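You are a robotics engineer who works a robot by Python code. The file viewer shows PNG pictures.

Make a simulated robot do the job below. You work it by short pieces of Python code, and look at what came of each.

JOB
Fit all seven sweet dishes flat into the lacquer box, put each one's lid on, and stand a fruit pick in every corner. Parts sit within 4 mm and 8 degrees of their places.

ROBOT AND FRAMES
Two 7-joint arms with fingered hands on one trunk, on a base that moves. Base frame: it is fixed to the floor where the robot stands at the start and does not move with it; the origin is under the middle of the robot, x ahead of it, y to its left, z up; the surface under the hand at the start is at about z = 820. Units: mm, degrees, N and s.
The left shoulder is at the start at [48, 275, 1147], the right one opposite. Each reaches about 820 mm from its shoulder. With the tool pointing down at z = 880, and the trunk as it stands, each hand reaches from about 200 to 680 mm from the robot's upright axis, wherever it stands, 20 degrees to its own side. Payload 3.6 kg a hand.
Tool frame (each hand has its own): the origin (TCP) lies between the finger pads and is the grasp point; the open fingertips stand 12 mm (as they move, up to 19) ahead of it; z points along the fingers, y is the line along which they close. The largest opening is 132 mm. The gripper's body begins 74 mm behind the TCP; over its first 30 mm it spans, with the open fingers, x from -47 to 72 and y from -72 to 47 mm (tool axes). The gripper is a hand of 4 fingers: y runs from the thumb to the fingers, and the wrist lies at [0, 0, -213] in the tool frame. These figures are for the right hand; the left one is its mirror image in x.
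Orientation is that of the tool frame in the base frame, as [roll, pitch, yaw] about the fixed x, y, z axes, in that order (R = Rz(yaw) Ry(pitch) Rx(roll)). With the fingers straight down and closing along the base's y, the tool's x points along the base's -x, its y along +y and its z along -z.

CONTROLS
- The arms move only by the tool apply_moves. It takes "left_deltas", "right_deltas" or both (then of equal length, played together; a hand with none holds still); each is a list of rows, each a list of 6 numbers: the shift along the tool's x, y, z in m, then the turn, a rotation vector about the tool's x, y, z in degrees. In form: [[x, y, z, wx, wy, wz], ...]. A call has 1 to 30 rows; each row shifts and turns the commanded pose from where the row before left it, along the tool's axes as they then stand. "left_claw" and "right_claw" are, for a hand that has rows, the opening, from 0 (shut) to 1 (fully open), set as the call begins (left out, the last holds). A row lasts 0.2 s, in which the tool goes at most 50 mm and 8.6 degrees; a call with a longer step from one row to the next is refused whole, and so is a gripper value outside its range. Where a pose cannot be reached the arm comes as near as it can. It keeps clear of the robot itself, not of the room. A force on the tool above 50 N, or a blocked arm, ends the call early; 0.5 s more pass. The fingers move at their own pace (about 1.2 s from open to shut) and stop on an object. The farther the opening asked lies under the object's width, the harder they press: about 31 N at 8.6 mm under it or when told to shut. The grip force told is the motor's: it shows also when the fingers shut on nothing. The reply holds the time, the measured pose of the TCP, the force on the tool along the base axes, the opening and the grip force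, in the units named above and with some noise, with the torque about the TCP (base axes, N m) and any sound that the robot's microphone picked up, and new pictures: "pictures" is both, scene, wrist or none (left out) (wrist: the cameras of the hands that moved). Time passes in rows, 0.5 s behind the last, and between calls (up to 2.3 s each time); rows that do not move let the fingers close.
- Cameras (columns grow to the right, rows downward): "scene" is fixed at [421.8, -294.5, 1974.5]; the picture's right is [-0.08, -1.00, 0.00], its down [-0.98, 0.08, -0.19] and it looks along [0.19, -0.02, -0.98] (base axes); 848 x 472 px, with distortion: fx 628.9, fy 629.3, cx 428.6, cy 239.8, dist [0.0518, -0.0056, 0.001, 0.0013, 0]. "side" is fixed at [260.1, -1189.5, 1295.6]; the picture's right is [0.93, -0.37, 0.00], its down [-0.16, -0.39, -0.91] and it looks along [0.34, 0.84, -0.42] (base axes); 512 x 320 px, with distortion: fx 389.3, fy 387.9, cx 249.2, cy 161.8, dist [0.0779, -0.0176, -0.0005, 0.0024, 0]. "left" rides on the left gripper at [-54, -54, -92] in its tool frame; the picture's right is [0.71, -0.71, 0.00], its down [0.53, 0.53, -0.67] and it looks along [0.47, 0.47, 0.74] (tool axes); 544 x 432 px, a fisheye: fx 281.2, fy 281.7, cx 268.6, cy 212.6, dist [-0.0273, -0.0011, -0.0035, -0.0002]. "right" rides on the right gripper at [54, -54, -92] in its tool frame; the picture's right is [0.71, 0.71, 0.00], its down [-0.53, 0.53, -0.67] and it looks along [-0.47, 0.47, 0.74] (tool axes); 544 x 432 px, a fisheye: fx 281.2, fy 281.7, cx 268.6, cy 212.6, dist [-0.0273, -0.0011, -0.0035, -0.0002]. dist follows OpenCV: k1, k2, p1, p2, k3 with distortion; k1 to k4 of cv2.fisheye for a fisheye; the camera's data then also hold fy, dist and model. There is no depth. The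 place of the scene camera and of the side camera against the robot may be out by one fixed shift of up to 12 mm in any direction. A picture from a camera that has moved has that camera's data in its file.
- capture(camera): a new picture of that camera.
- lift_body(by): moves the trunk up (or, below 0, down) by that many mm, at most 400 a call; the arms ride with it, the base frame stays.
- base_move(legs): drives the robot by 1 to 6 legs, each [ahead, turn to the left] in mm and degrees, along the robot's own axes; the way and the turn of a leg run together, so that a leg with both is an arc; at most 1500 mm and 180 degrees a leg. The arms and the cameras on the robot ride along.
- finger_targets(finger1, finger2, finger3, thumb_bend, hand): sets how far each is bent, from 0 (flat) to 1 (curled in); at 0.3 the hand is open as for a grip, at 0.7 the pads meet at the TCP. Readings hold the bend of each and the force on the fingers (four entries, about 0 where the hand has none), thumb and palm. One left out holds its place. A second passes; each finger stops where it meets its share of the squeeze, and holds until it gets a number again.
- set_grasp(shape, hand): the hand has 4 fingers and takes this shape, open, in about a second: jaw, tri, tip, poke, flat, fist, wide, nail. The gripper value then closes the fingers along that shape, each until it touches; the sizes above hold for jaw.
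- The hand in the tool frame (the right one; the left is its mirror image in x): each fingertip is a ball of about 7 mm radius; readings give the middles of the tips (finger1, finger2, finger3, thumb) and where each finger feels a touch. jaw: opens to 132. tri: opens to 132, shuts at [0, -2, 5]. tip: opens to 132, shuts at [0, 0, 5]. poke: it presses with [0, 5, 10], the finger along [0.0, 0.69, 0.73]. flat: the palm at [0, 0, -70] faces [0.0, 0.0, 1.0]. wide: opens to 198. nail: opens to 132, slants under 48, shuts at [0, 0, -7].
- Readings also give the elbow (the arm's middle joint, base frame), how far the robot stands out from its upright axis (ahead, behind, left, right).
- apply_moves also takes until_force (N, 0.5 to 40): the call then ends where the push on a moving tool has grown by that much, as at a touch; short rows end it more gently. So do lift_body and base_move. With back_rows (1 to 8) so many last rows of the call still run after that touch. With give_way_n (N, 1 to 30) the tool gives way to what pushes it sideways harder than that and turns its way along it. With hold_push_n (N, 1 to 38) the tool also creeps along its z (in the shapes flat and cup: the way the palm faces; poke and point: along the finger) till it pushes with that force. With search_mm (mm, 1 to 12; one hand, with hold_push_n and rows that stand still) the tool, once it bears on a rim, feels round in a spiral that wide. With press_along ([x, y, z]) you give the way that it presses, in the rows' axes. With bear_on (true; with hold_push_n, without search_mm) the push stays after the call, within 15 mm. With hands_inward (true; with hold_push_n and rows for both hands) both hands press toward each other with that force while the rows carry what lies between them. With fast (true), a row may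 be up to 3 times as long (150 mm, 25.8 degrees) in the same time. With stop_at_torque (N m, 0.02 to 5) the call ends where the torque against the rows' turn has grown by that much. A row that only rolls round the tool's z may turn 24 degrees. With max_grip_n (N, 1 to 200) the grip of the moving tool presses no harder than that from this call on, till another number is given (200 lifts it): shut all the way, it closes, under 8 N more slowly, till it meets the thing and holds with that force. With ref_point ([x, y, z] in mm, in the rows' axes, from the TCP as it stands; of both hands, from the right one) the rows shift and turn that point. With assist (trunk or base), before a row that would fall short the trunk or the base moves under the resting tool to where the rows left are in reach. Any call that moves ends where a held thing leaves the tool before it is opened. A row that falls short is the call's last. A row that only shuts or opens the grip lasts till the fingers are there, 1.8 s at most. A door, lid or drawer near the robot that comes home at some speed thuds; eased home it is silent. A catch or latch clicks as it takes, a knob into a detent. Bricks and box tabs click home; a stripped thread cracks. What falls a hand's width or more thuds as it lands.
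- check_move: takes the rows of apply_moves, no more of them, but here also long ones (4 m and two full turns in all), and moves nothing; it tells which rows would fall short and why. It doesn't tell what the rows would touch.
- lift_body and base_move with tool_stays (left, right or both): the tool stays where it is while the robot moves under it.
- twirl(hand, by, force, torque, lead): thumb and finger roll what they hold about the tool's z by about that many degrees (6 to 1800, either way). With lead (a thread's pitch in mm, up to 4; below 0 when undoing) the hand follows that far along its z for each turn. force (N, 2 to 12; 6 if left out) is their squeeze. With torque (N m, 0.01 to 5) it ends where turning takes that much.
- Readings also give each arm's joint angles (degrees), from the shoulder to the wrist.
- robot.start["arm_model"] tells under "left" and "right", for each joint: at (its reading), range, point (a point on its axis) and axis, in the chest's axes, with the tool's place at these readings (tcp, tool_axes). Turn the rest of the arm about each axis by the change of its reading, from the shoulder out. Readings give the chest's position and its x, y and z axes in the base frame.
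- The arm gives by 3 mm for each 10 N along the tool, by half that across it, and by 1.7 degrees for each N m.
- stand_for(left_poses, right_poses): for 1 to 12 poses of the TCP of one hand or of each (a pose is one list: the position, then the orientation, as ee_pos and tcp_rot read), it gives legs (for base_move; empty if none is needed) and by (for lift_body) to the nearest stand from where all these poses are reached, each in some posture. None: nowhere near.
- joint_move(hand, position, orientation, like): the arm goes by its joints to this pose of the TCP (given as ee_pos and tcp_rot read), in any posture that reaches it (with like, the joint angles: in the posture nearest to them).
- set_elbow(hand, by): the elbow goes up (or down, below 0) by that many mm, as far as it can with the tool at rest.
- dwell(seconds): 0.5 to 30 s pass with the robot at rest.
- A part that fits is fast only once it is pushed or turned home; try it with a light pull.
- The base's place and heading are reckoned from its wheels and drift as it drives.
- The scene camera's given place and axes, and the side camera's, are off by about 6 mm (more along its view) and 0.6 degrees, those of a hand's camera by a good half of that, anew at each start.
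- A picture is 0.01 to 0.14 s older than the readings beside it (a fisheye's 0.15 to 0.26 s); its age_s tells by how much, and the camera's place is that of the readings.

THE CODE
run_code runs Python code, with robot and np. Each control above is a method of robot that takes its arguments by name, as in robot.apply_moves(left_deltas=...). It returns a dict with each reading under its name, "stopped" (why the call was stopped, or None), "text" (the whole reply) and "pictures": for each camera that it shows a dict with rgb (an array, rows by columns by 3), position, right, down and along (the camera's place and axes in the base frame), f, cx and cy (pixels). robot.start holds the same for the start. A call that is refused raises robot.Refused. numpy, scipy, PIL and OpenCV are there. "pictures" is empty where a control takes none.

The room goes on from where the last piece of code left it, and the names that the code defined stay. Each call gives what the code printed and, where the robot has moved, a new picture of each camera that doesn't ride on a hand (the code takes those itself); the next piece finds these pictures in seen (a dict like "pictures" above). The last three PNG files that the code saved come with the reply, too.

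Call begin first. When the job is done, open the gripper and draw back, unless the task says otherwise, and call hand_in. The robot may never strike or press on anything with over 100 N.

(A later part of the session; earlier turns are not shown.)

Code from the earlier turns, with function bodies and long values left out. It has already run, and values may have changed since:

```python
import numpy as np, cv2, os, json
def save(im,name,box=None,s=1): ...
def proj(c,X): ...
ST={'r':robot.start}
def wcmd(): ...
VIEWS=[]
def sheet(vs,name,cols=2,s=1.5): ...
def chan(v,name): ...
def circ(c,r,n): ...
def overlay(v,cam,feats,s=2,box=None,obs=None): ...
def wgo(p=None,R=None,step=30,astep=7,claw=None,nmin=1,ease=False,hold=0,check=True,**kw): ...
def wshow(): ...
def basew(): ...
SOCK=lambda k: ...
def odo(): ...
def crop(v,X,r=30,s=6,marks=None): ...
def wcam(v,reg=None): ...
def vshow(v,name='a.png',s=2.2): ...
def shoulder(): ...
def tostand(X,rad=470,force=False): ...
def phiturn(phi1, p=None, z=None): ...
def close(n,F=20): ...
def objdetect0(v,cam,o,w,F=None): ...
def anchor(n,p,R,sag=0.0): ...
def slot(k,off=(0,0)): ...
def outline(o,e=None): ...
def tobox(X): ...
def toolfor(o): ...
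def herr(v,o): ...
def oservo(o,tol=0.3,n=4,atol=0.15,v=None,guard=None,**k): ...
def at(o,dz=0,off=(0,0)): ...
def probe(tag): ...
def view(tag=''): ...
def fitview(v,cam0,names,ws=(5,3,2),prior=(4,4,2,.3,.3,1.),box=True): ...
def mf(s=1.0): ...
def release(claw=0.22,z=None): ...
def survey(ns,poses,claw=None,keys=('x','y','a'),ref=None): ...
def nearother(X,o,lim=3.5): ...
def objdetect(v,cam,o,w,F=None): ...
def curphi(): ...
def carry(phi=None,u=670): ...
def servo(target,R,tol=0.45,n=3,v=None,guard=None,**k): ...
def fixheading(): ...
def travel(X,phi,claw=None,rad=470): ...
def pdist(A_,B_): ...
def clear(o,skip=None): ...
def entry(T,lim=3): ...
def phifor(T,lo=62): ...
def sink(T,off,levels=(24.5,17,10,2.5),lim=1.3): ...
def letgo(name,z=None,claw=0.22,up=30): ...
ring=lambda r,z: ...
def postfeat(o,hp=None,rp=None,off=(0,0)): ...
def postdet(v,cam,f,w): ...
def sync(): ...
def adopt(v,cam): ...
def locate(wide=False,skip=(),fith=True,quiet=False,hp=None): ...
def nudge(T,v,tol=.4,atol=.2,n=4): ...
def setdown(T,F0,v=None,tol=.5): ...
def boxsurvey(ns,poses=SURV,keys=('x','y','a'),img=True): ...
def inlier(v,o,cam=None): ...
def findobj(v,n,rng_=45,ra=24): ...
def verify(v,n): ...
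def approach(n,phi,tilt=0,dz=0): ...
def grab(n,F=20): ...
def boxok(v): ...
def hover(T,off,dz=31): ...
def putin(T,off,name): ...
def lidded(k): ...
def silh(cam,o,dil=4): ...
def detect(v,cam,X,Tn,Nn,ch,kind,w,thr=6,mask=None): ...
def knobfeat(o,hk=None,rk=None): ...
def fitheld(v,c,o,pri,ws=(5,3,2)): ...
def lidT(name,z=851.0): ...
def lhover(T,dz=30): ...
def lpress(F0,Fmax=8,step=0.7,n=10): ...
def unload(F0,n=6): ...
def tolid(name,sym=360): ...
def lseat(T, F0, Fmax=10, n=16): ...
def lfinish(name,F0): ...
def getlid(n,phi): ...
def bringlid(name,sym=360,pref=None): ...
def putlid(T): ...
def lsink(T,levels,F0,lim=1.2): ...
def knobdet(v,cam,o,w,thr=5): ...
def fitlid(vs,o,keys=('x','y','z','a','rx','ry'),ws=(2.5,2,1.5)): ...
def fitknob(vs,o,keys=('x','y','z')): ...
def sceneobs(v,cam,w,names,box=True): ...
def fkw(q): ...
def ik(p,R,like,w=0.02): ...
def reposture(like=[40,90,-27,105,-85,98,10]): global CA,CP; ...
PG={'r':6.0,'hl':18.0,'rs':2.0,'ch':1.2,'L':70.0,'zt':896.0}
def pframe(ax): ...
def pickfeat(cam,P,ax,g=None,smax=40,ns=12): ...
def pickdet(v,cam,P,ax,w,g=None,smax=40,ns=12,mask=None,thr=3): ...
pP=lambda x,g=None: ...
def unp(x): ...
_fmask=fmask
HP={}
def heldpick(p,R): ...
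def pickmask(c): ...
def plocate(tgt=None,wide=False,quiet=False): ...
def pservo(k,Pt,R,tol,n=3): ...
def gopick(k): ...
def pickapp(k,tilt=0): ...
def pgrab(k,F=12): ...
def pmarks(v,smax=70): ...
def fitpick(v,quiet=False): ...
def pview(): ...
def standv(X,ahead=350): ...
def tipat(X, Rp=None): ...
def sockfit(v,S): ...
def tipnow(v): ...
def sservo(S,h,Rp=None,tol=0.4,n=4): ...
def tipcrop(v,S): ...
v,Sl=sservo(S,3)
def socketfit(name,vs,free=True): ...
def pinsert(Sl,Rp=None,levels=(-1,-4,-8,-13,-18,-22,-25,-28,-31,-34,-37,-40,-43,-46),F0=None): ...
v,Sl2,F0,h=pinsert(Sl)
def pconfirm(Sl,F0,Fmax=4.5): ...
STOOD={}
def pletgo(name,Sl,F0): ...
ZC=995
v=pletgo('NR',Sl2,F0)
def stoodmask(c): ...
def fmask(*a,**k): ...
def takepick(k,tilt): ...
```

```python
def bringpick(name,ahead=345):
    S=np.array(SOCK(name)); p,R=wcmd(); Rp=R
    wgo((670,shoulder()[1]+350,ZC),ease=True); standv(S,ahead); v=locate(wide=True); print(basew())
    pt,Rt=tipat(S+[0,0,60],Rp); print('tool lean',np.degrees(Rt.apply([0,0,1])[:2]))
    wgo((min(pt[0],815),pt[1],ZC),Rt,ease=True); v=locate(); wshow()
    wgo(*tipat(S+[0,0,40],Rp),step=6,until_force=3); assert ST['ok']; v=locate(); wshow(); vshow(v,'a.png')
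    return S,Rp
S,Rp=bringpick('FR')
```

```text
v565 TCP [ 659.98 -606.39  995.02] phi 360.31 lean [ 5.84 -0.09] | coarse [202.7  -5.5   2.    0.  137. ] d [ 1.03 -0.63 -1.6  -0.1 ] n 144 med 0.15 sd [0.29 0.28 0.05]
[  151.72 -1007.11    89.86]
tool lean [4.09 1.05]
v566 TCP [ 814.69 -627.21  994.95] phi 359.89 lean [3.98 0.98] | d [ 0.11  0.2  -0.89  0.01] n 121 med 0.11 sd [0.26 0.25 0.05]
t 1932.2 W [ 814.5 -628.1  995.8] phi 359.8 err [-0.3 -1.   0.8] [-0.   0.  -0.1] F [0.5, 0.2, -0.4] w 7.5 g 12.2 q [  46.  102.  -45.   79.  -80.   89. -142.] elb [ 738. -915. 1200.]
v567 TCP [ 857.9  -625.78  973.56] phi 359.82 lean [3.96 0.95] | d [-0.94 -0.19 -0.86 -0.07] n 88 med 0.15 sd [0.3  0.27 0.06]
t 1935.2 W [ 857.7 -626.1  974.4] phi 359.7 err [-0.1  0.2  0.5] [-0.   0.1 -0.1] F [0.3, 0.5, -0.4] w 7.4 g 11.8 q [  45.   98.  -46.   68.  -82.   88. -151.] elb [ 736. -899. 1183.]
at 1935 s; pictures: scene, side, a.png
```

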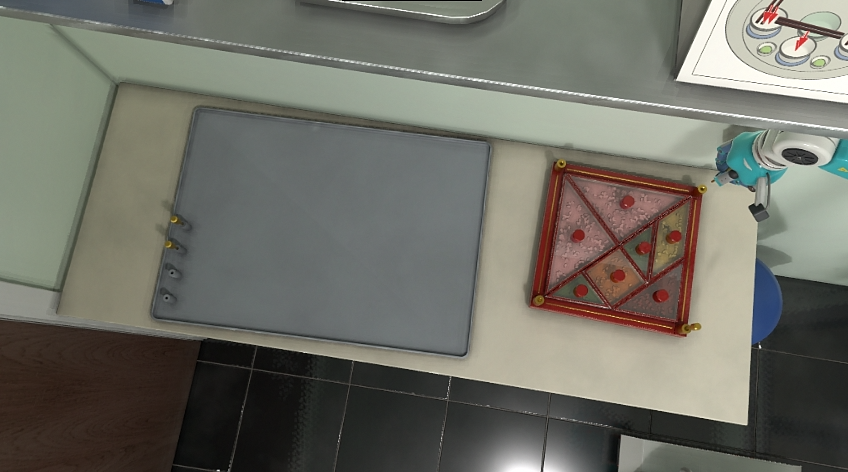

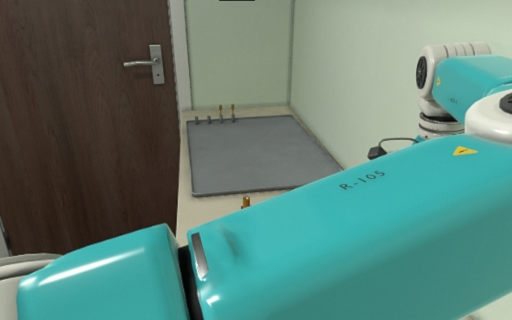

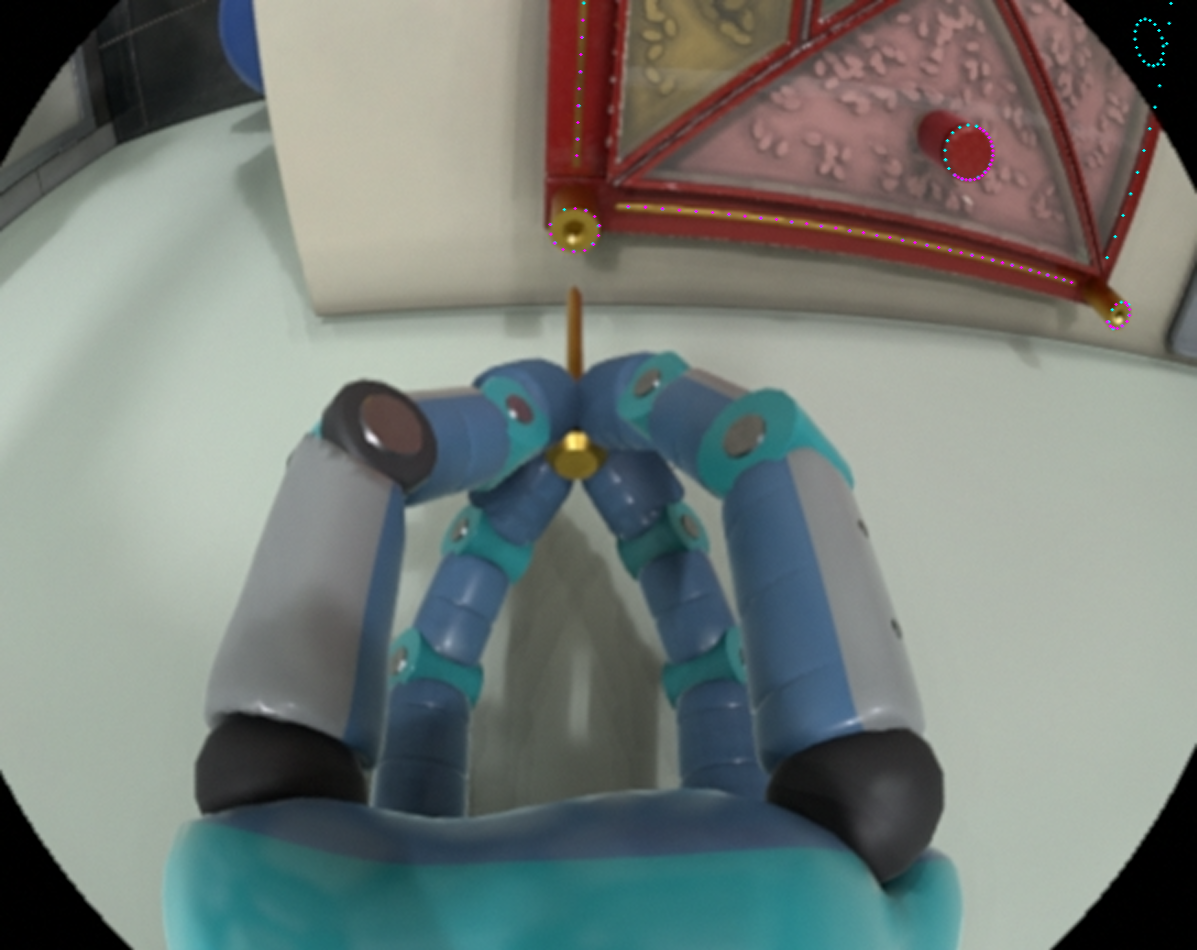

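```python
def putpick(S,Rp,refit=True):
    if refit: fitpick(locate(quiet=True))
    wgo(*tipat(S+[0,0,10],Rp),step=5,until_force=2.5); assert ST['ok']; v,Sl=sservo(S,10,Rp,tol=0.8,n=2); c0=tipcrop(v,Sl)
    wgo(*tipat(Sl+[0,0,3],Rp),step=3,until_force=2.5); assert ST['ok']; v,Sl=sservo(S,3,Rp); c1=tipcrop(v,Sl)
    v,Sl2,F0,h=pinsert(Sl,Rp,levels=(-1,-4,-8,-13,-18,-22,-24)); save(np.hstack([c0,c1,tipcrop(v,Sl)]),'a.png'); wshow()
    return Sl2,F0,tipnow(v)[0]-Sl2
Sl2,F0,e=putpick(S,Rp); print(e)
if e[2]<-19.3:
    e=pconfirm(Sl2,F0); v=pletgo('FR',Sl2,F0)
```

```text
pick fit [ 0.46 -0.14  0.22  2.63 -1.82 -0.28] n [17, 18, 1] med 0.20 top [-0.71  0.59 -3.07] tip [ 1.54 -3.76 63.25] lean [0.06 0.33]
  v569 sock [0.3  0.09] 18 tip err [ 1.07 -0.15 -0.21] lean [ 0.1  -0.09] F [0.17, -0.23, -0.5]
  v570 sock [0.35 0.08] 18 tip err [-0.12  0.05  0.61] lean [ 0.05 -0.12] F [0.07, 0.06, -0.11]
  v571 sock [0.37 0.09] 19 tip err [-0.34 -0.52 -1.1 ] lean [ 0.02 -0.11] F [0.23, -0.04, -0.1]
  v572 sock [0.45 0.06] 18 tip err [-0.52 -0.11 -0.33] lean [ 0.03 -0.1 ] F [0.28, -0.13, -0.51]
  v573 sock [0.4 0.1] 19 tip err [-0.51 -0.46  0.4 ] lean [-0.26  0.18] F [0.48, -0.16, 0.22]
  v574 sock [0.45 0.12] 19 tip err [-0.22  0.2   0.17] lean [-0.27  0.17] F [0.22, -0.32, 0.14]
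  h -1 tip [ 0.46 -0.9  -0.57] dF [-0.34  0.34  0.14]  
  h -4 tip [ 0.49  0.11 -4.87] dF [-0.83 -0.26  0.19]  
  h -8 tip [-0.34  0.27 -8.02] dF [-0.55  0.2  -0.19]  
  h -13 tip [ -0.16  -0.17 -12.59] dF [-0.34 -0.07 -0.07]  
  h -18 tip [ -0.53  -0.44 -18.1 ] dF [-0.26 -0.31  0.34]  
STOPPED: stopped in row 3 (right hand): the force on the tool changed by as much as was asked; the commanded pose now lies on the row's line, as far along as the tool got
NOTE: stopped in row 3 (right hand): the force on the tool changed by as much as was asked; the commanded pose now lies on the row's line, as far along as the tool got
  h -22 tip [ -0.31  -0.34 -20.35] dF [-0.2  -0.    2.12] STOP 
t 1962.7 W [ 858.1 -628.3  914.5] phi 359.8 err [-0.3 -1.4  0.7] [ 0.  0. -0.] F [1.0, 0.5, 2.7] w 7.8 g 12.3 q [  39.   96.  -48.   68.  -81.   79. -150.] elb [ 737. -898. 1170.]
[ -0.31  -0.34 -20.35]
  tip [ -0.32  -0.4  -20.37] dF [-0.23 -0.18  2.33]
  tip [ -0.47   0.12 -20.37] dF [-0.36  0.12  3.64]
  tip [ -0.35  -0.31 -20.58] dF [-0.2  -0.05  3.59]
  tip [ -0.44  -0.25 -20.69] dF [ 0.2  -0.32  5.23]
  unloaded [-0.44 -0.14  0.12]
t 1986.4 W [ 819.5 -626.6  994.7] phi 359.8 err [-0.1 -0.   0. ] [ 0.  0. -0.] F [1.1, 0.3, 0.3] w 28.9 g 0.1 q [  45.  102.  -44.   77.  -80.   89. -143.] elb [ 735. -912. 1195.]
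at 1986 s; pictures: scene, side, a.png, b.png
```

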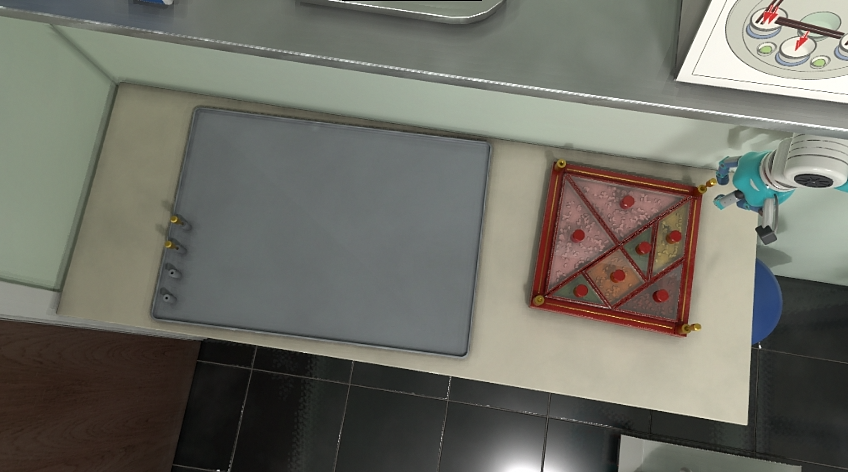

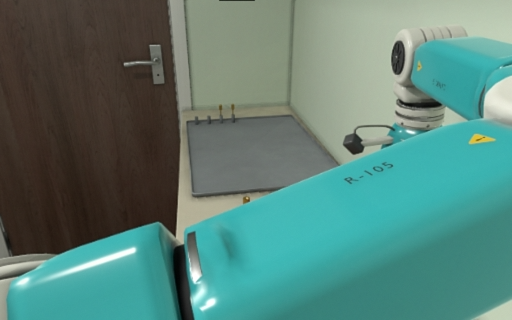

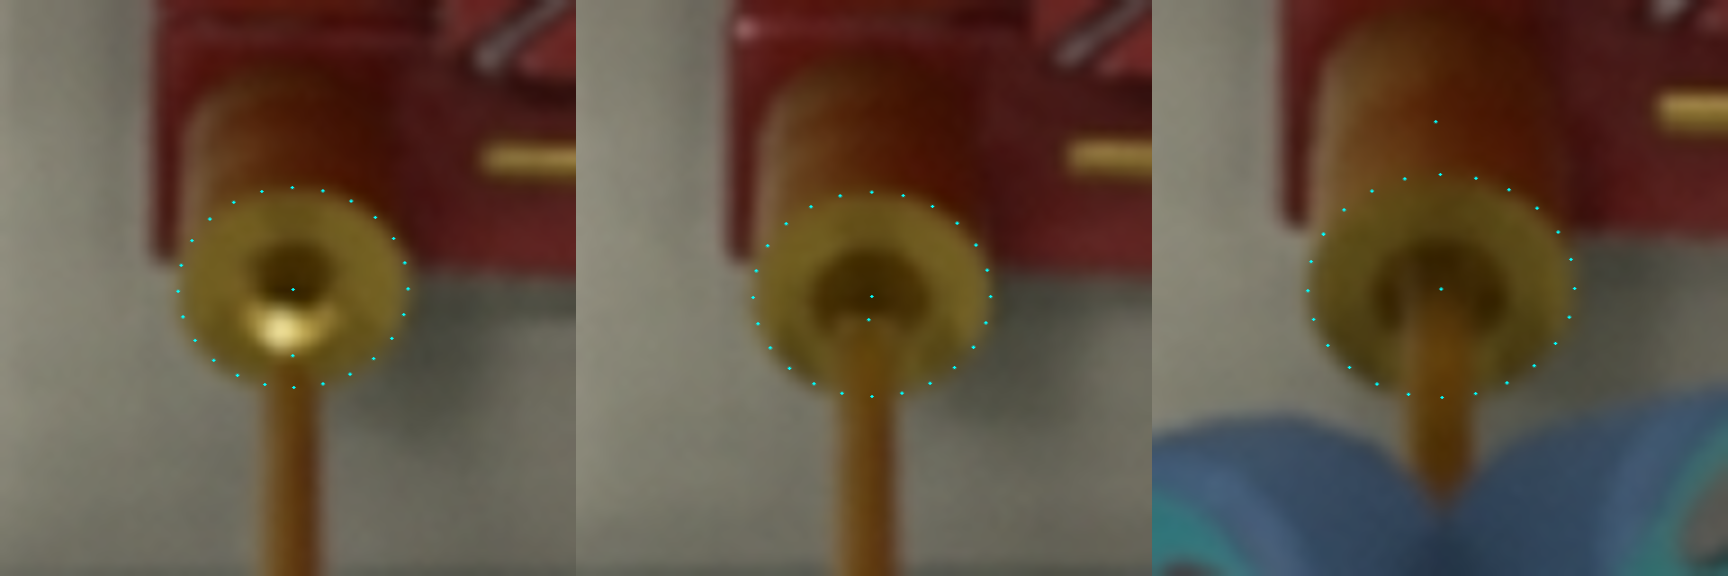

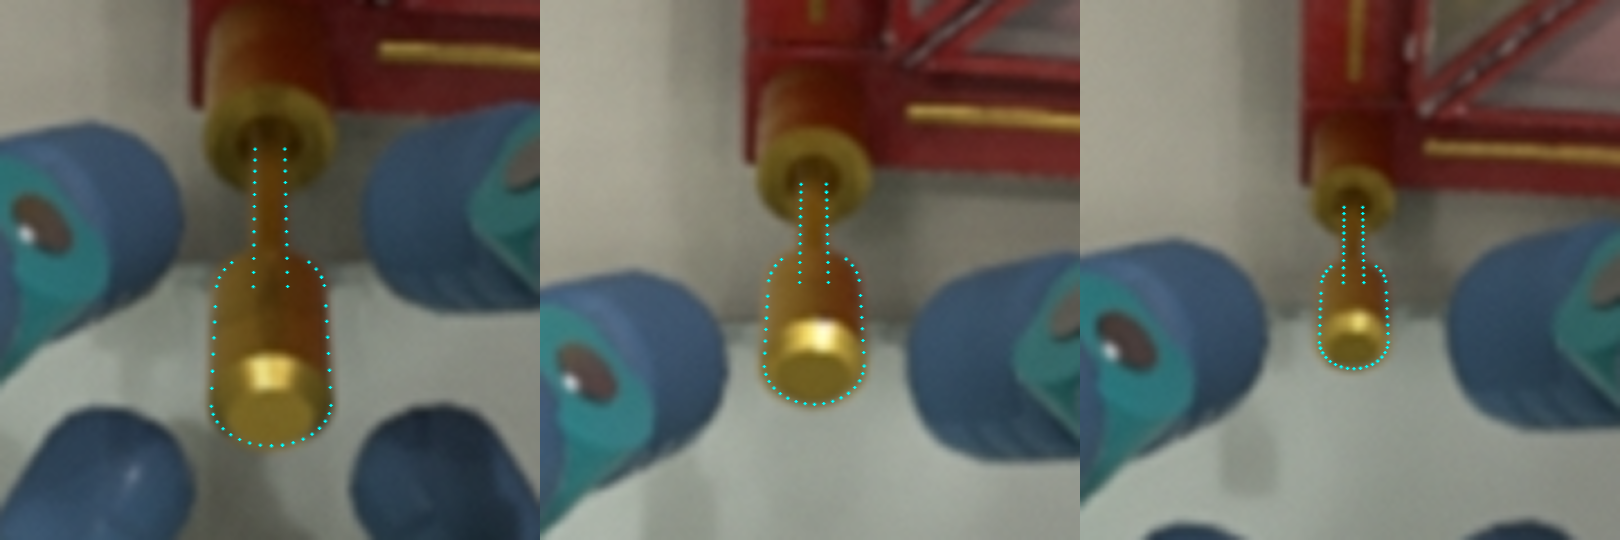

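```python
takepick(3,9)
print(np.degrees(tipat([0,0,0],wcmd()[1])[1].apply([0,0,1])[:2]))
```

```text
v589 TCP [626.67 281.92 994.31] phi 359.71 lean [0.27 0.11] coarse (array([ 4., -4.]), 26.4) d [-0.97 -0.28 -0.17  0.24] {3: (30, 31), 4: (44, 45)}
v590 TCP [626.67 281.93 994.28] phi 359.68 lean [0.28 0.03] coarse None d [-0.11  0.12 -0.1   0.02] {3: (30, 31), 4: (43, 44)}
[ 155.07 -159.76   89.66]
v591 TCP [608.97 289.9  944.08] phi 360.00 lean [ 8.98 -0.18] coarse None d [ 0.39 -0.18 -0.22  0.01] {3: (48, 49), 4: (53, 53)}
  servo [-0.71  0.15  0.88] [-0.21 -0.02 -0.02] {3: (51, 51), 4: (55, 55)}
  servo [ 0.52 -0.84 -0.14] [-0.16 -0.11  0.01] {3: (49, 53), 4: (45, 47)}
F [0.28 0.45 0.07]
t 2009.8 W [608.  290.2 894.8] phi 360.0 err [ 0.  -0.4  1. ] [-0. -0.  0.] F [0.7, 0.3, -1.2] w 28.9 g 0.1 q [  53.   76.  -50.  100. -101.   94. -101.] elb [ 709.   37. 1111.]
grip 7.0 8.2 [7.8, 8.3, 9.5, 0.1, 7.9, 0.0] dF [ 1.09 -0.46  0.04]
  up 10 [ 0.09 -0.4  -0.03] 7.7
  up 12 [ 0.38 -0.06 -0.36] 8.2
  up 14 [0.15 0.43 0.15] 8.5
pick fit [-0.84 -0.51 -0.33  1.23  0.55 -0.22] n [17, 18, 1] med 0.38 top [-1.46 -0.37 -1.99] tip [ 4.72 -5.88 63.99] lean [-1.77 -0.42]
pick fit [-0.77 -0.52 -0.31  1.37  0.51 -0.36] n [17, 18, 1] med 0.37 top [-1.53 -0.32 -2.  ] tip [ 4.59 -5.81 63.99] lean [-1.83 -0.39]
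t 2027.6 W [600.3 199.7 996.6] phi 360.0 err [ 0.3 -0.3  1.6] [-0.1  0.1 -0. ] F [0.7, -1.1, -0.4] w 7.4 g 8.2 q [ 53.  95. -41. 121. -85.  98. -94.] elb [ 738.  -37. 1194.]
[ 7.07 -0.39]
at 2028 s; pictures: scene, side, a.png, b.png
```

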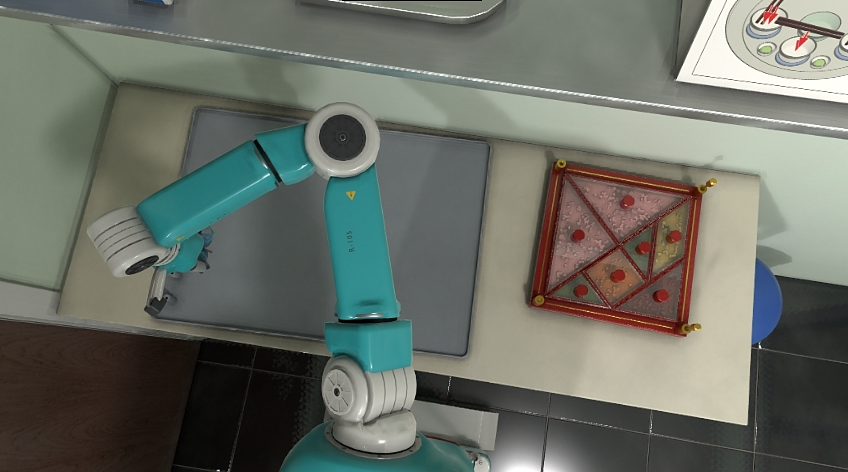

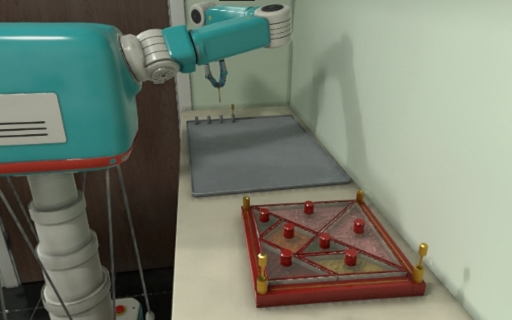

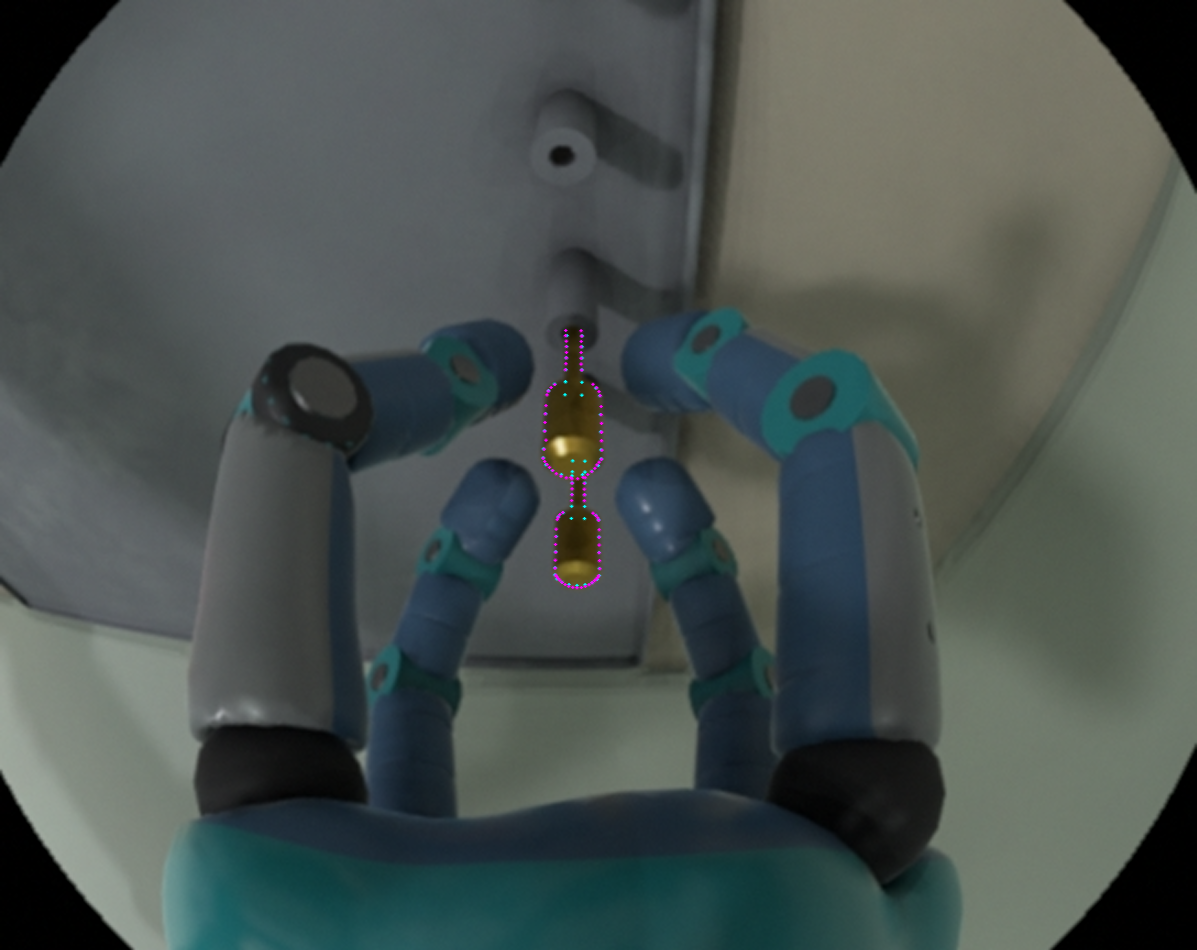

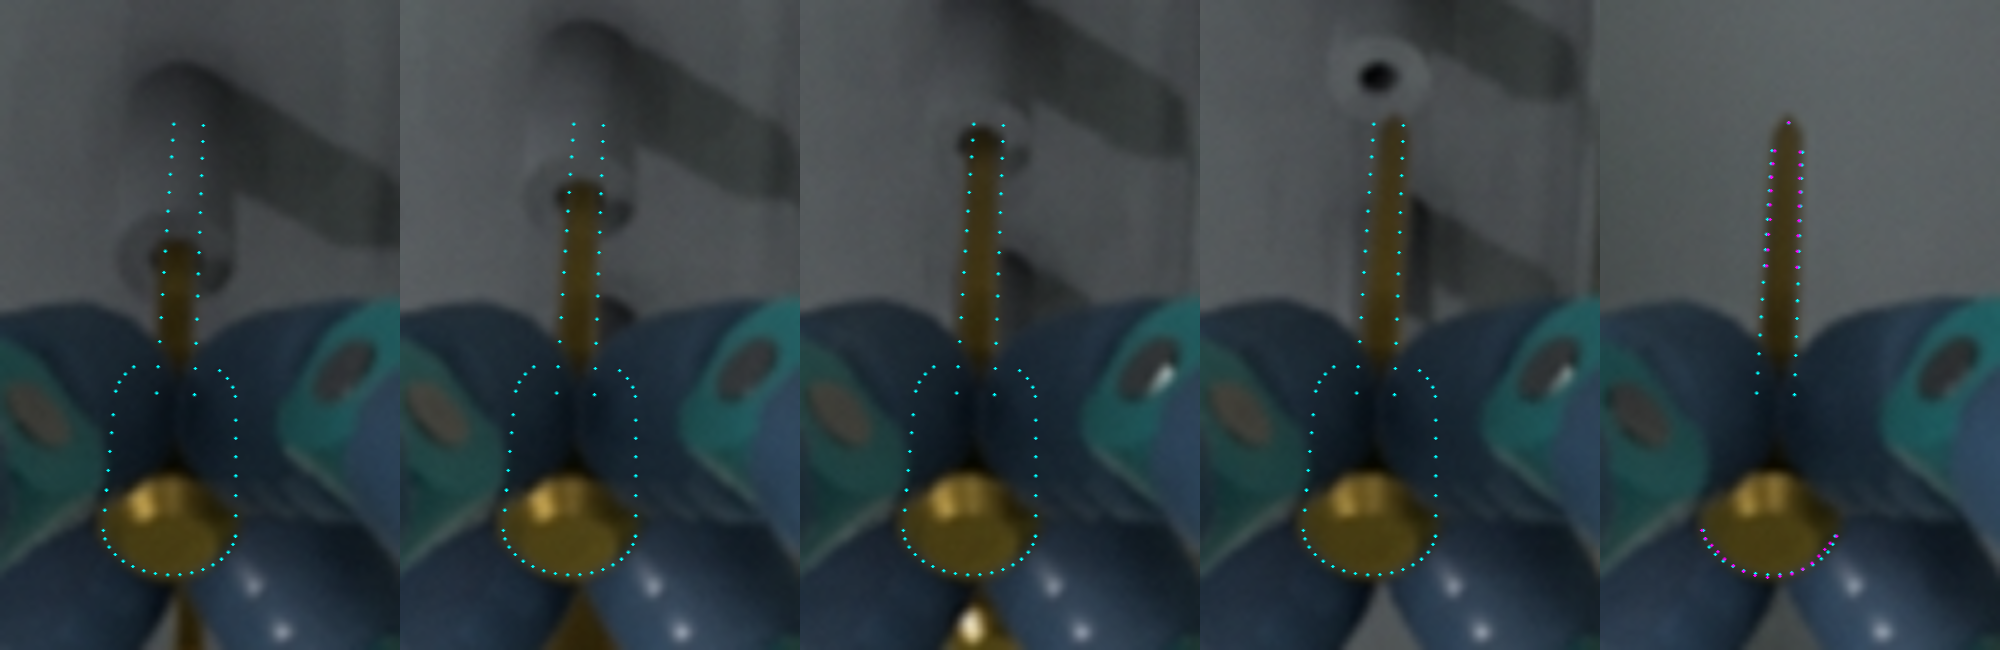

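```python
S,Rp=bringpick('FL'); v=fitpick(locate(quiet=True)); save(overlay(v,v['cam'],[f[0] for f in v['pF']],s=5,box=(225,100,305,230),obs=v['pO']),'b.png'); print(mf(1.0))
```

```text
v603 TCP [ 664.52 -368.3   996.16] phi 360.04 lean [8.88 0.16] | coarse [229.1  -0.5   4.5   0.  140.6] d [ 0.26 -0.38 -0.79 -0.02] n 152 med 0.18 sd [0.26 0.27 0.05]
[ 151.81 -769.     90.03]
tool lean [ 7.07 -0.39]
v604 TCP [ 815.61 -372.97  994.26] phi 359.87 lean [ 6.92 -0.53] | d [-0.07  0.02  0.04 -0.14] n 96 med 0.12 sd [0.29 0.32 0.06]
t 2038.4 W [ 815.8 -373.7  993.2] phi 359.9 err [ 0.4 -0.9 -1.2] [-0.1  0.   0. ] F [-0.4, -0.5, 0.2] w 7.0 g 8.2 q [  46.   97.  -41.   77.  -88.   93. -140.] elb [ 735. -659. 1185.]
v605 TCP [ 867.64 -371.93  975.88] phi 359.95 lean [ 7.41 -0.46] | d [-0.49 -0.19 -0.36  0.01] n 81 med 0.17 sd [0.31 0.3  0.06]
t 2041.6 W [ 867.9 -372.9  975.6] phi 360.0 err [ 0.2 -1.  -0.1] [-0.  -0.1  0. ] F [-0.2, 0.7, 0.7] w 7.7 g 8.7 q [  47.   93.  -43.   64.  -91.   91. -151.] elb [ 734. -641. 1171.]
pick fit [-0.68 -0.33 -0.21 -0.1   0.96 -0.4 ] n [17, 18, 1] med 0.10 top [-1.47 -0.11 -2.06] tip [ 5.93 -6.51 63.71] lean [ 0.98 -0.14]
[-0.15 -0.04 -0.09]
at 2043 s; pictures: scene, side, a.png, b.png
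```

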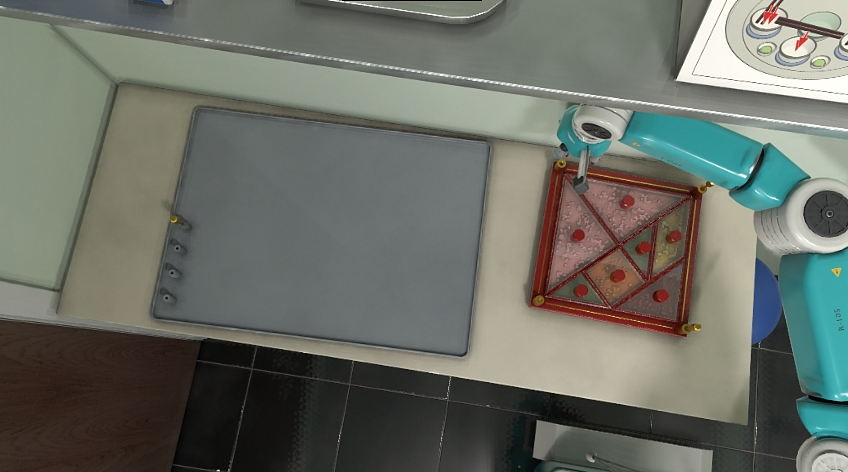

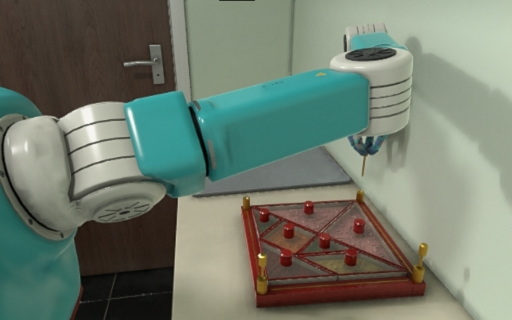

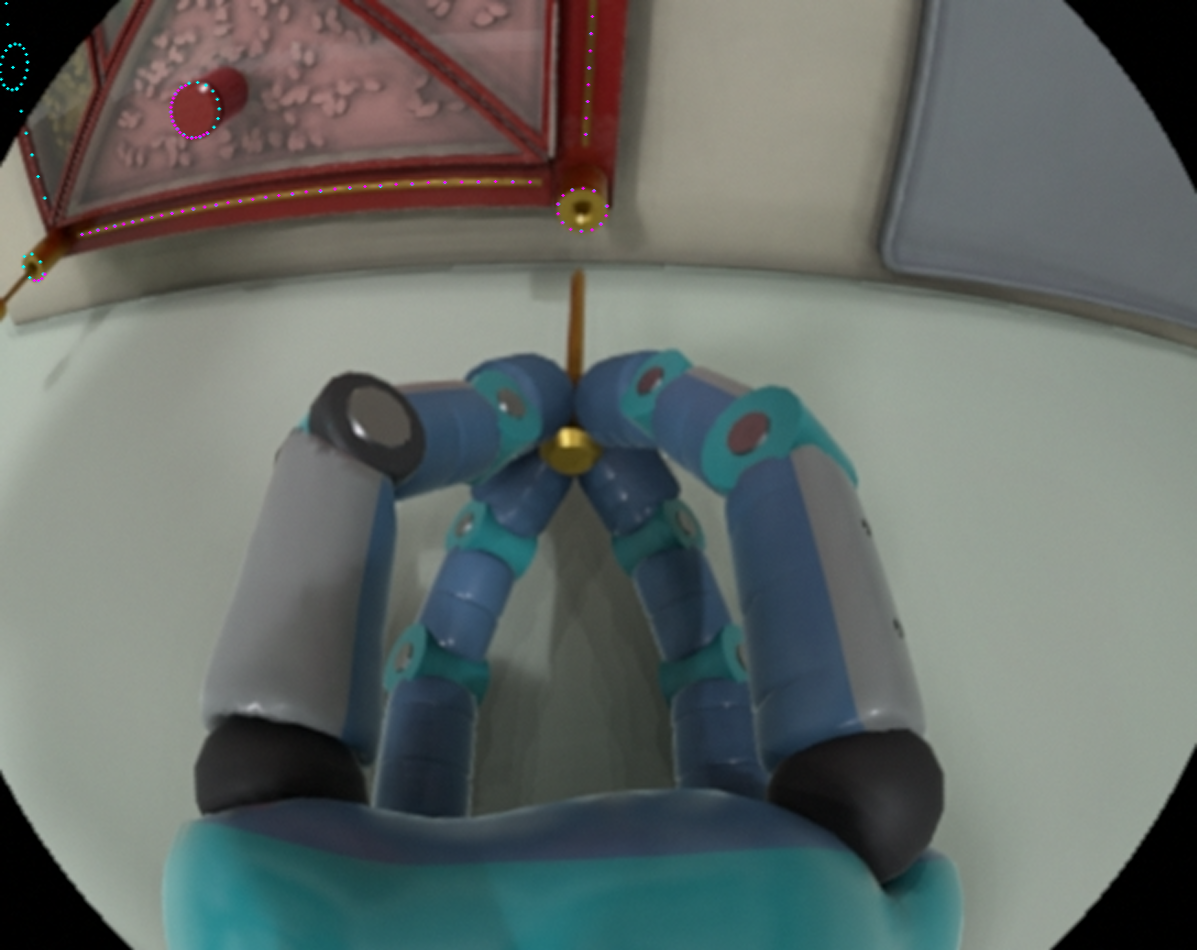

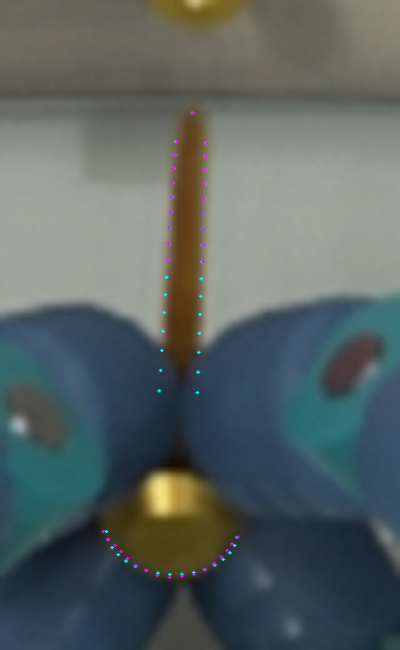

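```python
mf(2.0); t0=HP['P']-PG['L']*HP['ax']; fitpick(locate(quiet=True)); t1=HP['P']-PG['L']*HP['ax']; print(t1-t0)
assert np.linalg.norm(t1-t0)<0.8
wgo(*tipat(S+[0,0,28],Rp),step=5,until_force=2.5); assert ST['ok']
Sl2,F0,e=putpick(S,Rp); print(e)
if e[2]<-19.3:
    e=pconfirm(Sl2,F0,3.5); v=pletgo('FL',Sl2,F0)
```

```text
pick fit [-0.82 -0.39 -0.23  0.91  1.03 -0.37] n [17, 18, 1] med 0.13 top [-1.41 -0.25 -2.06] tip [ 5.27 -5.75 63.87] lean [-0.02 -0.25]
[-0.66  0.76  0.16]
Traceback (most recent call last):
  File "code119", line 2, in <module>
    assert np.linalg.norm(t1-t0)<0.8
           ^^^^^^^^^^^^^^^^^^^^^^^^^
AssertionError
at 2046 s; pictures: scene, side
```

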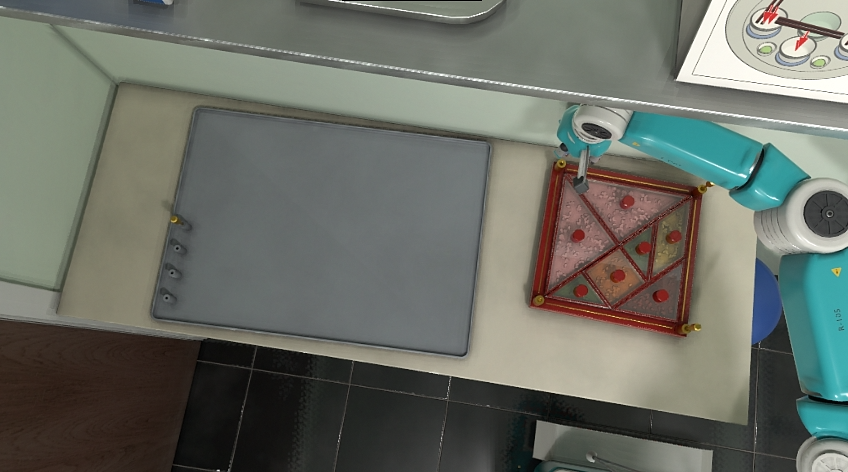

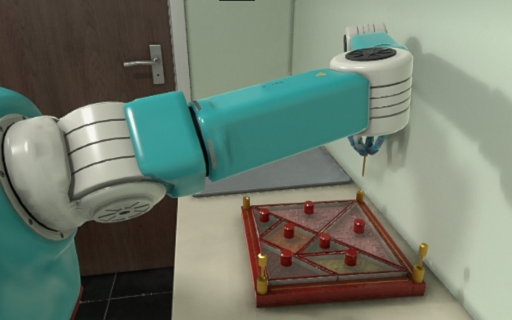

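```python
vs=[VIEWS[i] for i in (601,602,605,606,607)]+[pview(),pview()]
for v in vs:
    Y=chan(v,'Y')[112:140,259:267].max(1); bg=np.median(Y[:5]); fg=np.median(Y[-10:]); j=np.argmax(Y>(bg+fg)/2); print(v['i'],round(112+j-1+((bg+fg)/2-Y[j-1])/(Y[j]-Y[j-1]),2),round(bg),round(fg))
save(np.hstack([v['rgb'][110:225,240:285] for v in vs]),'b.png',s=5)
```

```text
601 123.8 -7 37
602 123.8 -7 37
605 122.8 13 62
606 122.25 14 63
607 123.64 13 60
608 123.59 13 63
609 123.74 13 60
at 2047 s; pictures: scene, side, b.png
```

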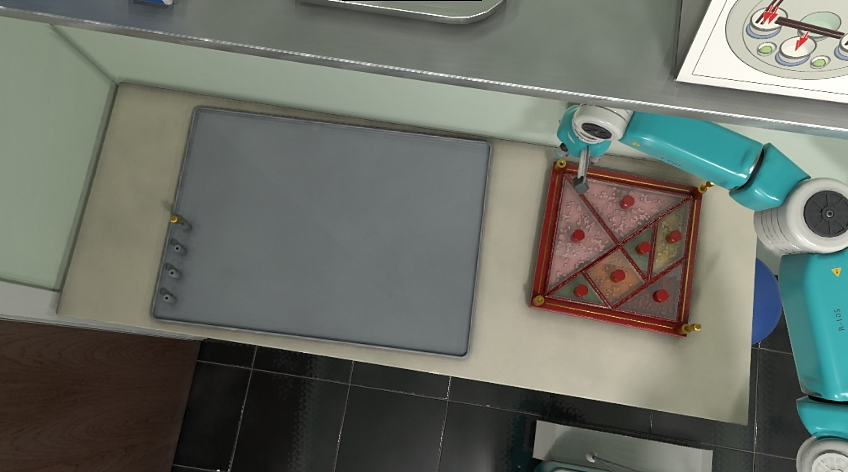

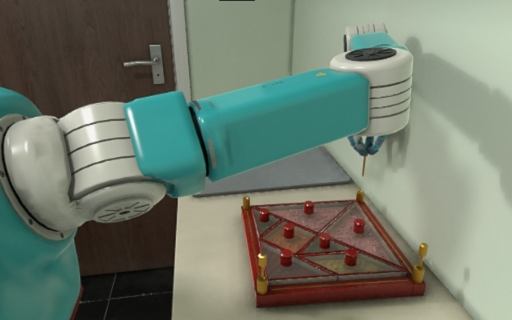

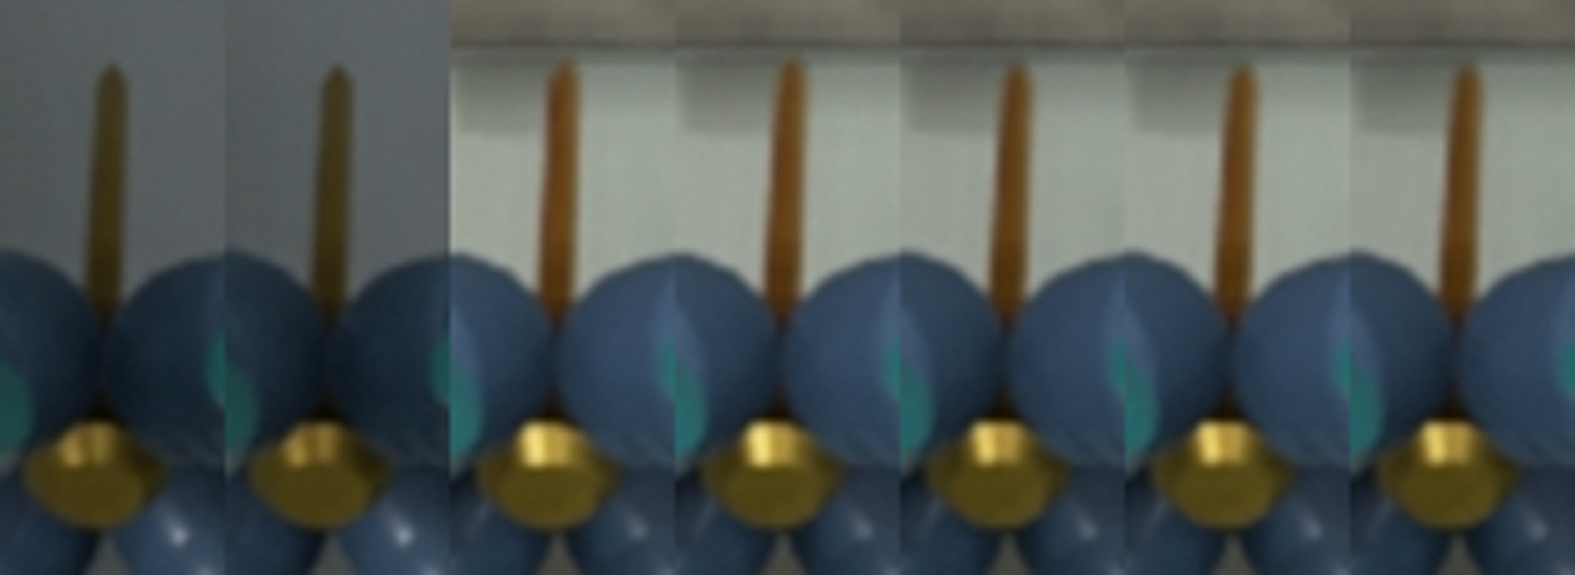

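```python
wgo(*tipat(S+[0,0,28],Rp),step=5,until_force=2.5); assert ST['ok']
Sl2,F0,e=putpick(S,Rp); print(e)
if e[2]<-19.3:
    e=pconfirm(Sl2,F0,3.5); v=pletgo('FL',Sl2,F0)
```

```text
pick fit [-0.97 -0.41 -0.19  1.11  0.53 -0.34] n [17, 18, 1] med 0.26 top [-1.33 -0.36 -2.12] tip [ 4.78 -5.95 63.86] lean [-0.33  0.11]
  v611 sock [ 0.29 -0.04] 19 tip err [0.64 0.82 0.11] lean [0.17 0.24] F [0.08, 0.17, 0.45]
  v612 sock [ 0.25 -0.08] 19 tip err [-0.53 -0.58  0.06] lean [ 0.27 -0.15] F [-0.08, -0.07, -0.04]
  v613 sock [ 0.38 -0.1 ] 19 tip err [-0.3  -0.52 -0.1 ] lean [-0.23 -0.19] F [0.21, -0.07, -0.06]
  v614 sock [ 0.35 -0.09] 18 tip err [-0.21 -0.58 -0.28] lean [-0.23 -0.2 ] F [0.14, -0.09, -0.11]
  v615 sock [ 0.37 -0.09] 19 tip err [ 0.49 -0.18  0.35] lean [ 0.25 -0.2 ] F [0.41, -0.23, 0.12]
  v616 sock [ 0.3  -0.08] 18 tip err [0.06 0.05 0.17] lean [0.17 0.41] F [0.03, 0.1, -0.34]
  h -1 tip [ 0.   -0.19 -0.77] dF [0.43 0.08 0.12]  
  h -4 tip [ 0.19  0.1  -3.12] dF [0.09 0.24 0.26]  
  h -8 tip [ 0.08 -0.85 -8.44] dF [ 0.19  0.02 -0.35]  
  h -13 tip [  0.37   0.19 -14.04] dF [ 0.17 -0.13 -0.06]  
  h -18 tip [  0.21   0.04 -18.06] dF [0.1  0.13 0.16]  
  h -22 tip [ -0.08   0.18 -21.24] dF [-0.   -0.43  2.14]  
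t 2074.4 W [ 869.4 -372.3  915.6] phi 360.3 err [ 1.2 -0.3  2.2] [0.2 0.  0.2] F [-0.3, 0.7, 3.0] w 7.6 g 9.4 q [  40.   91.  -44.   65.  -90.   83. -150.] elb [ 736. -640. 1152.]
[ -0.08   0.18 -21.24]
  tip [ -0.2    0.17 -21.25] dF [-0.13 -0.22  2.23]
  tip [ -0.22   0.15 -21.21] dF [ 0.12 -0.39  1.84]
  tip [ -0.29   0.33 -21.67] dF [-0.07  0.08  3.74]
  unloaded [-0.32 -0.37  1.01]
t 2094.2 W [ 827.3 -372.9  995.8] phi 360.2 err [-0.4 -1.   0.7] [0. 0. 0.] F [-0.2, 0.2, -0.4] w 28.7 g 0.1 q [  46.   97.  -41.   74.  -88.   93. -143.] elb [ 734. -654. 1185.]
at 2094 s; pictures: scene, side, a.png, b.png
```

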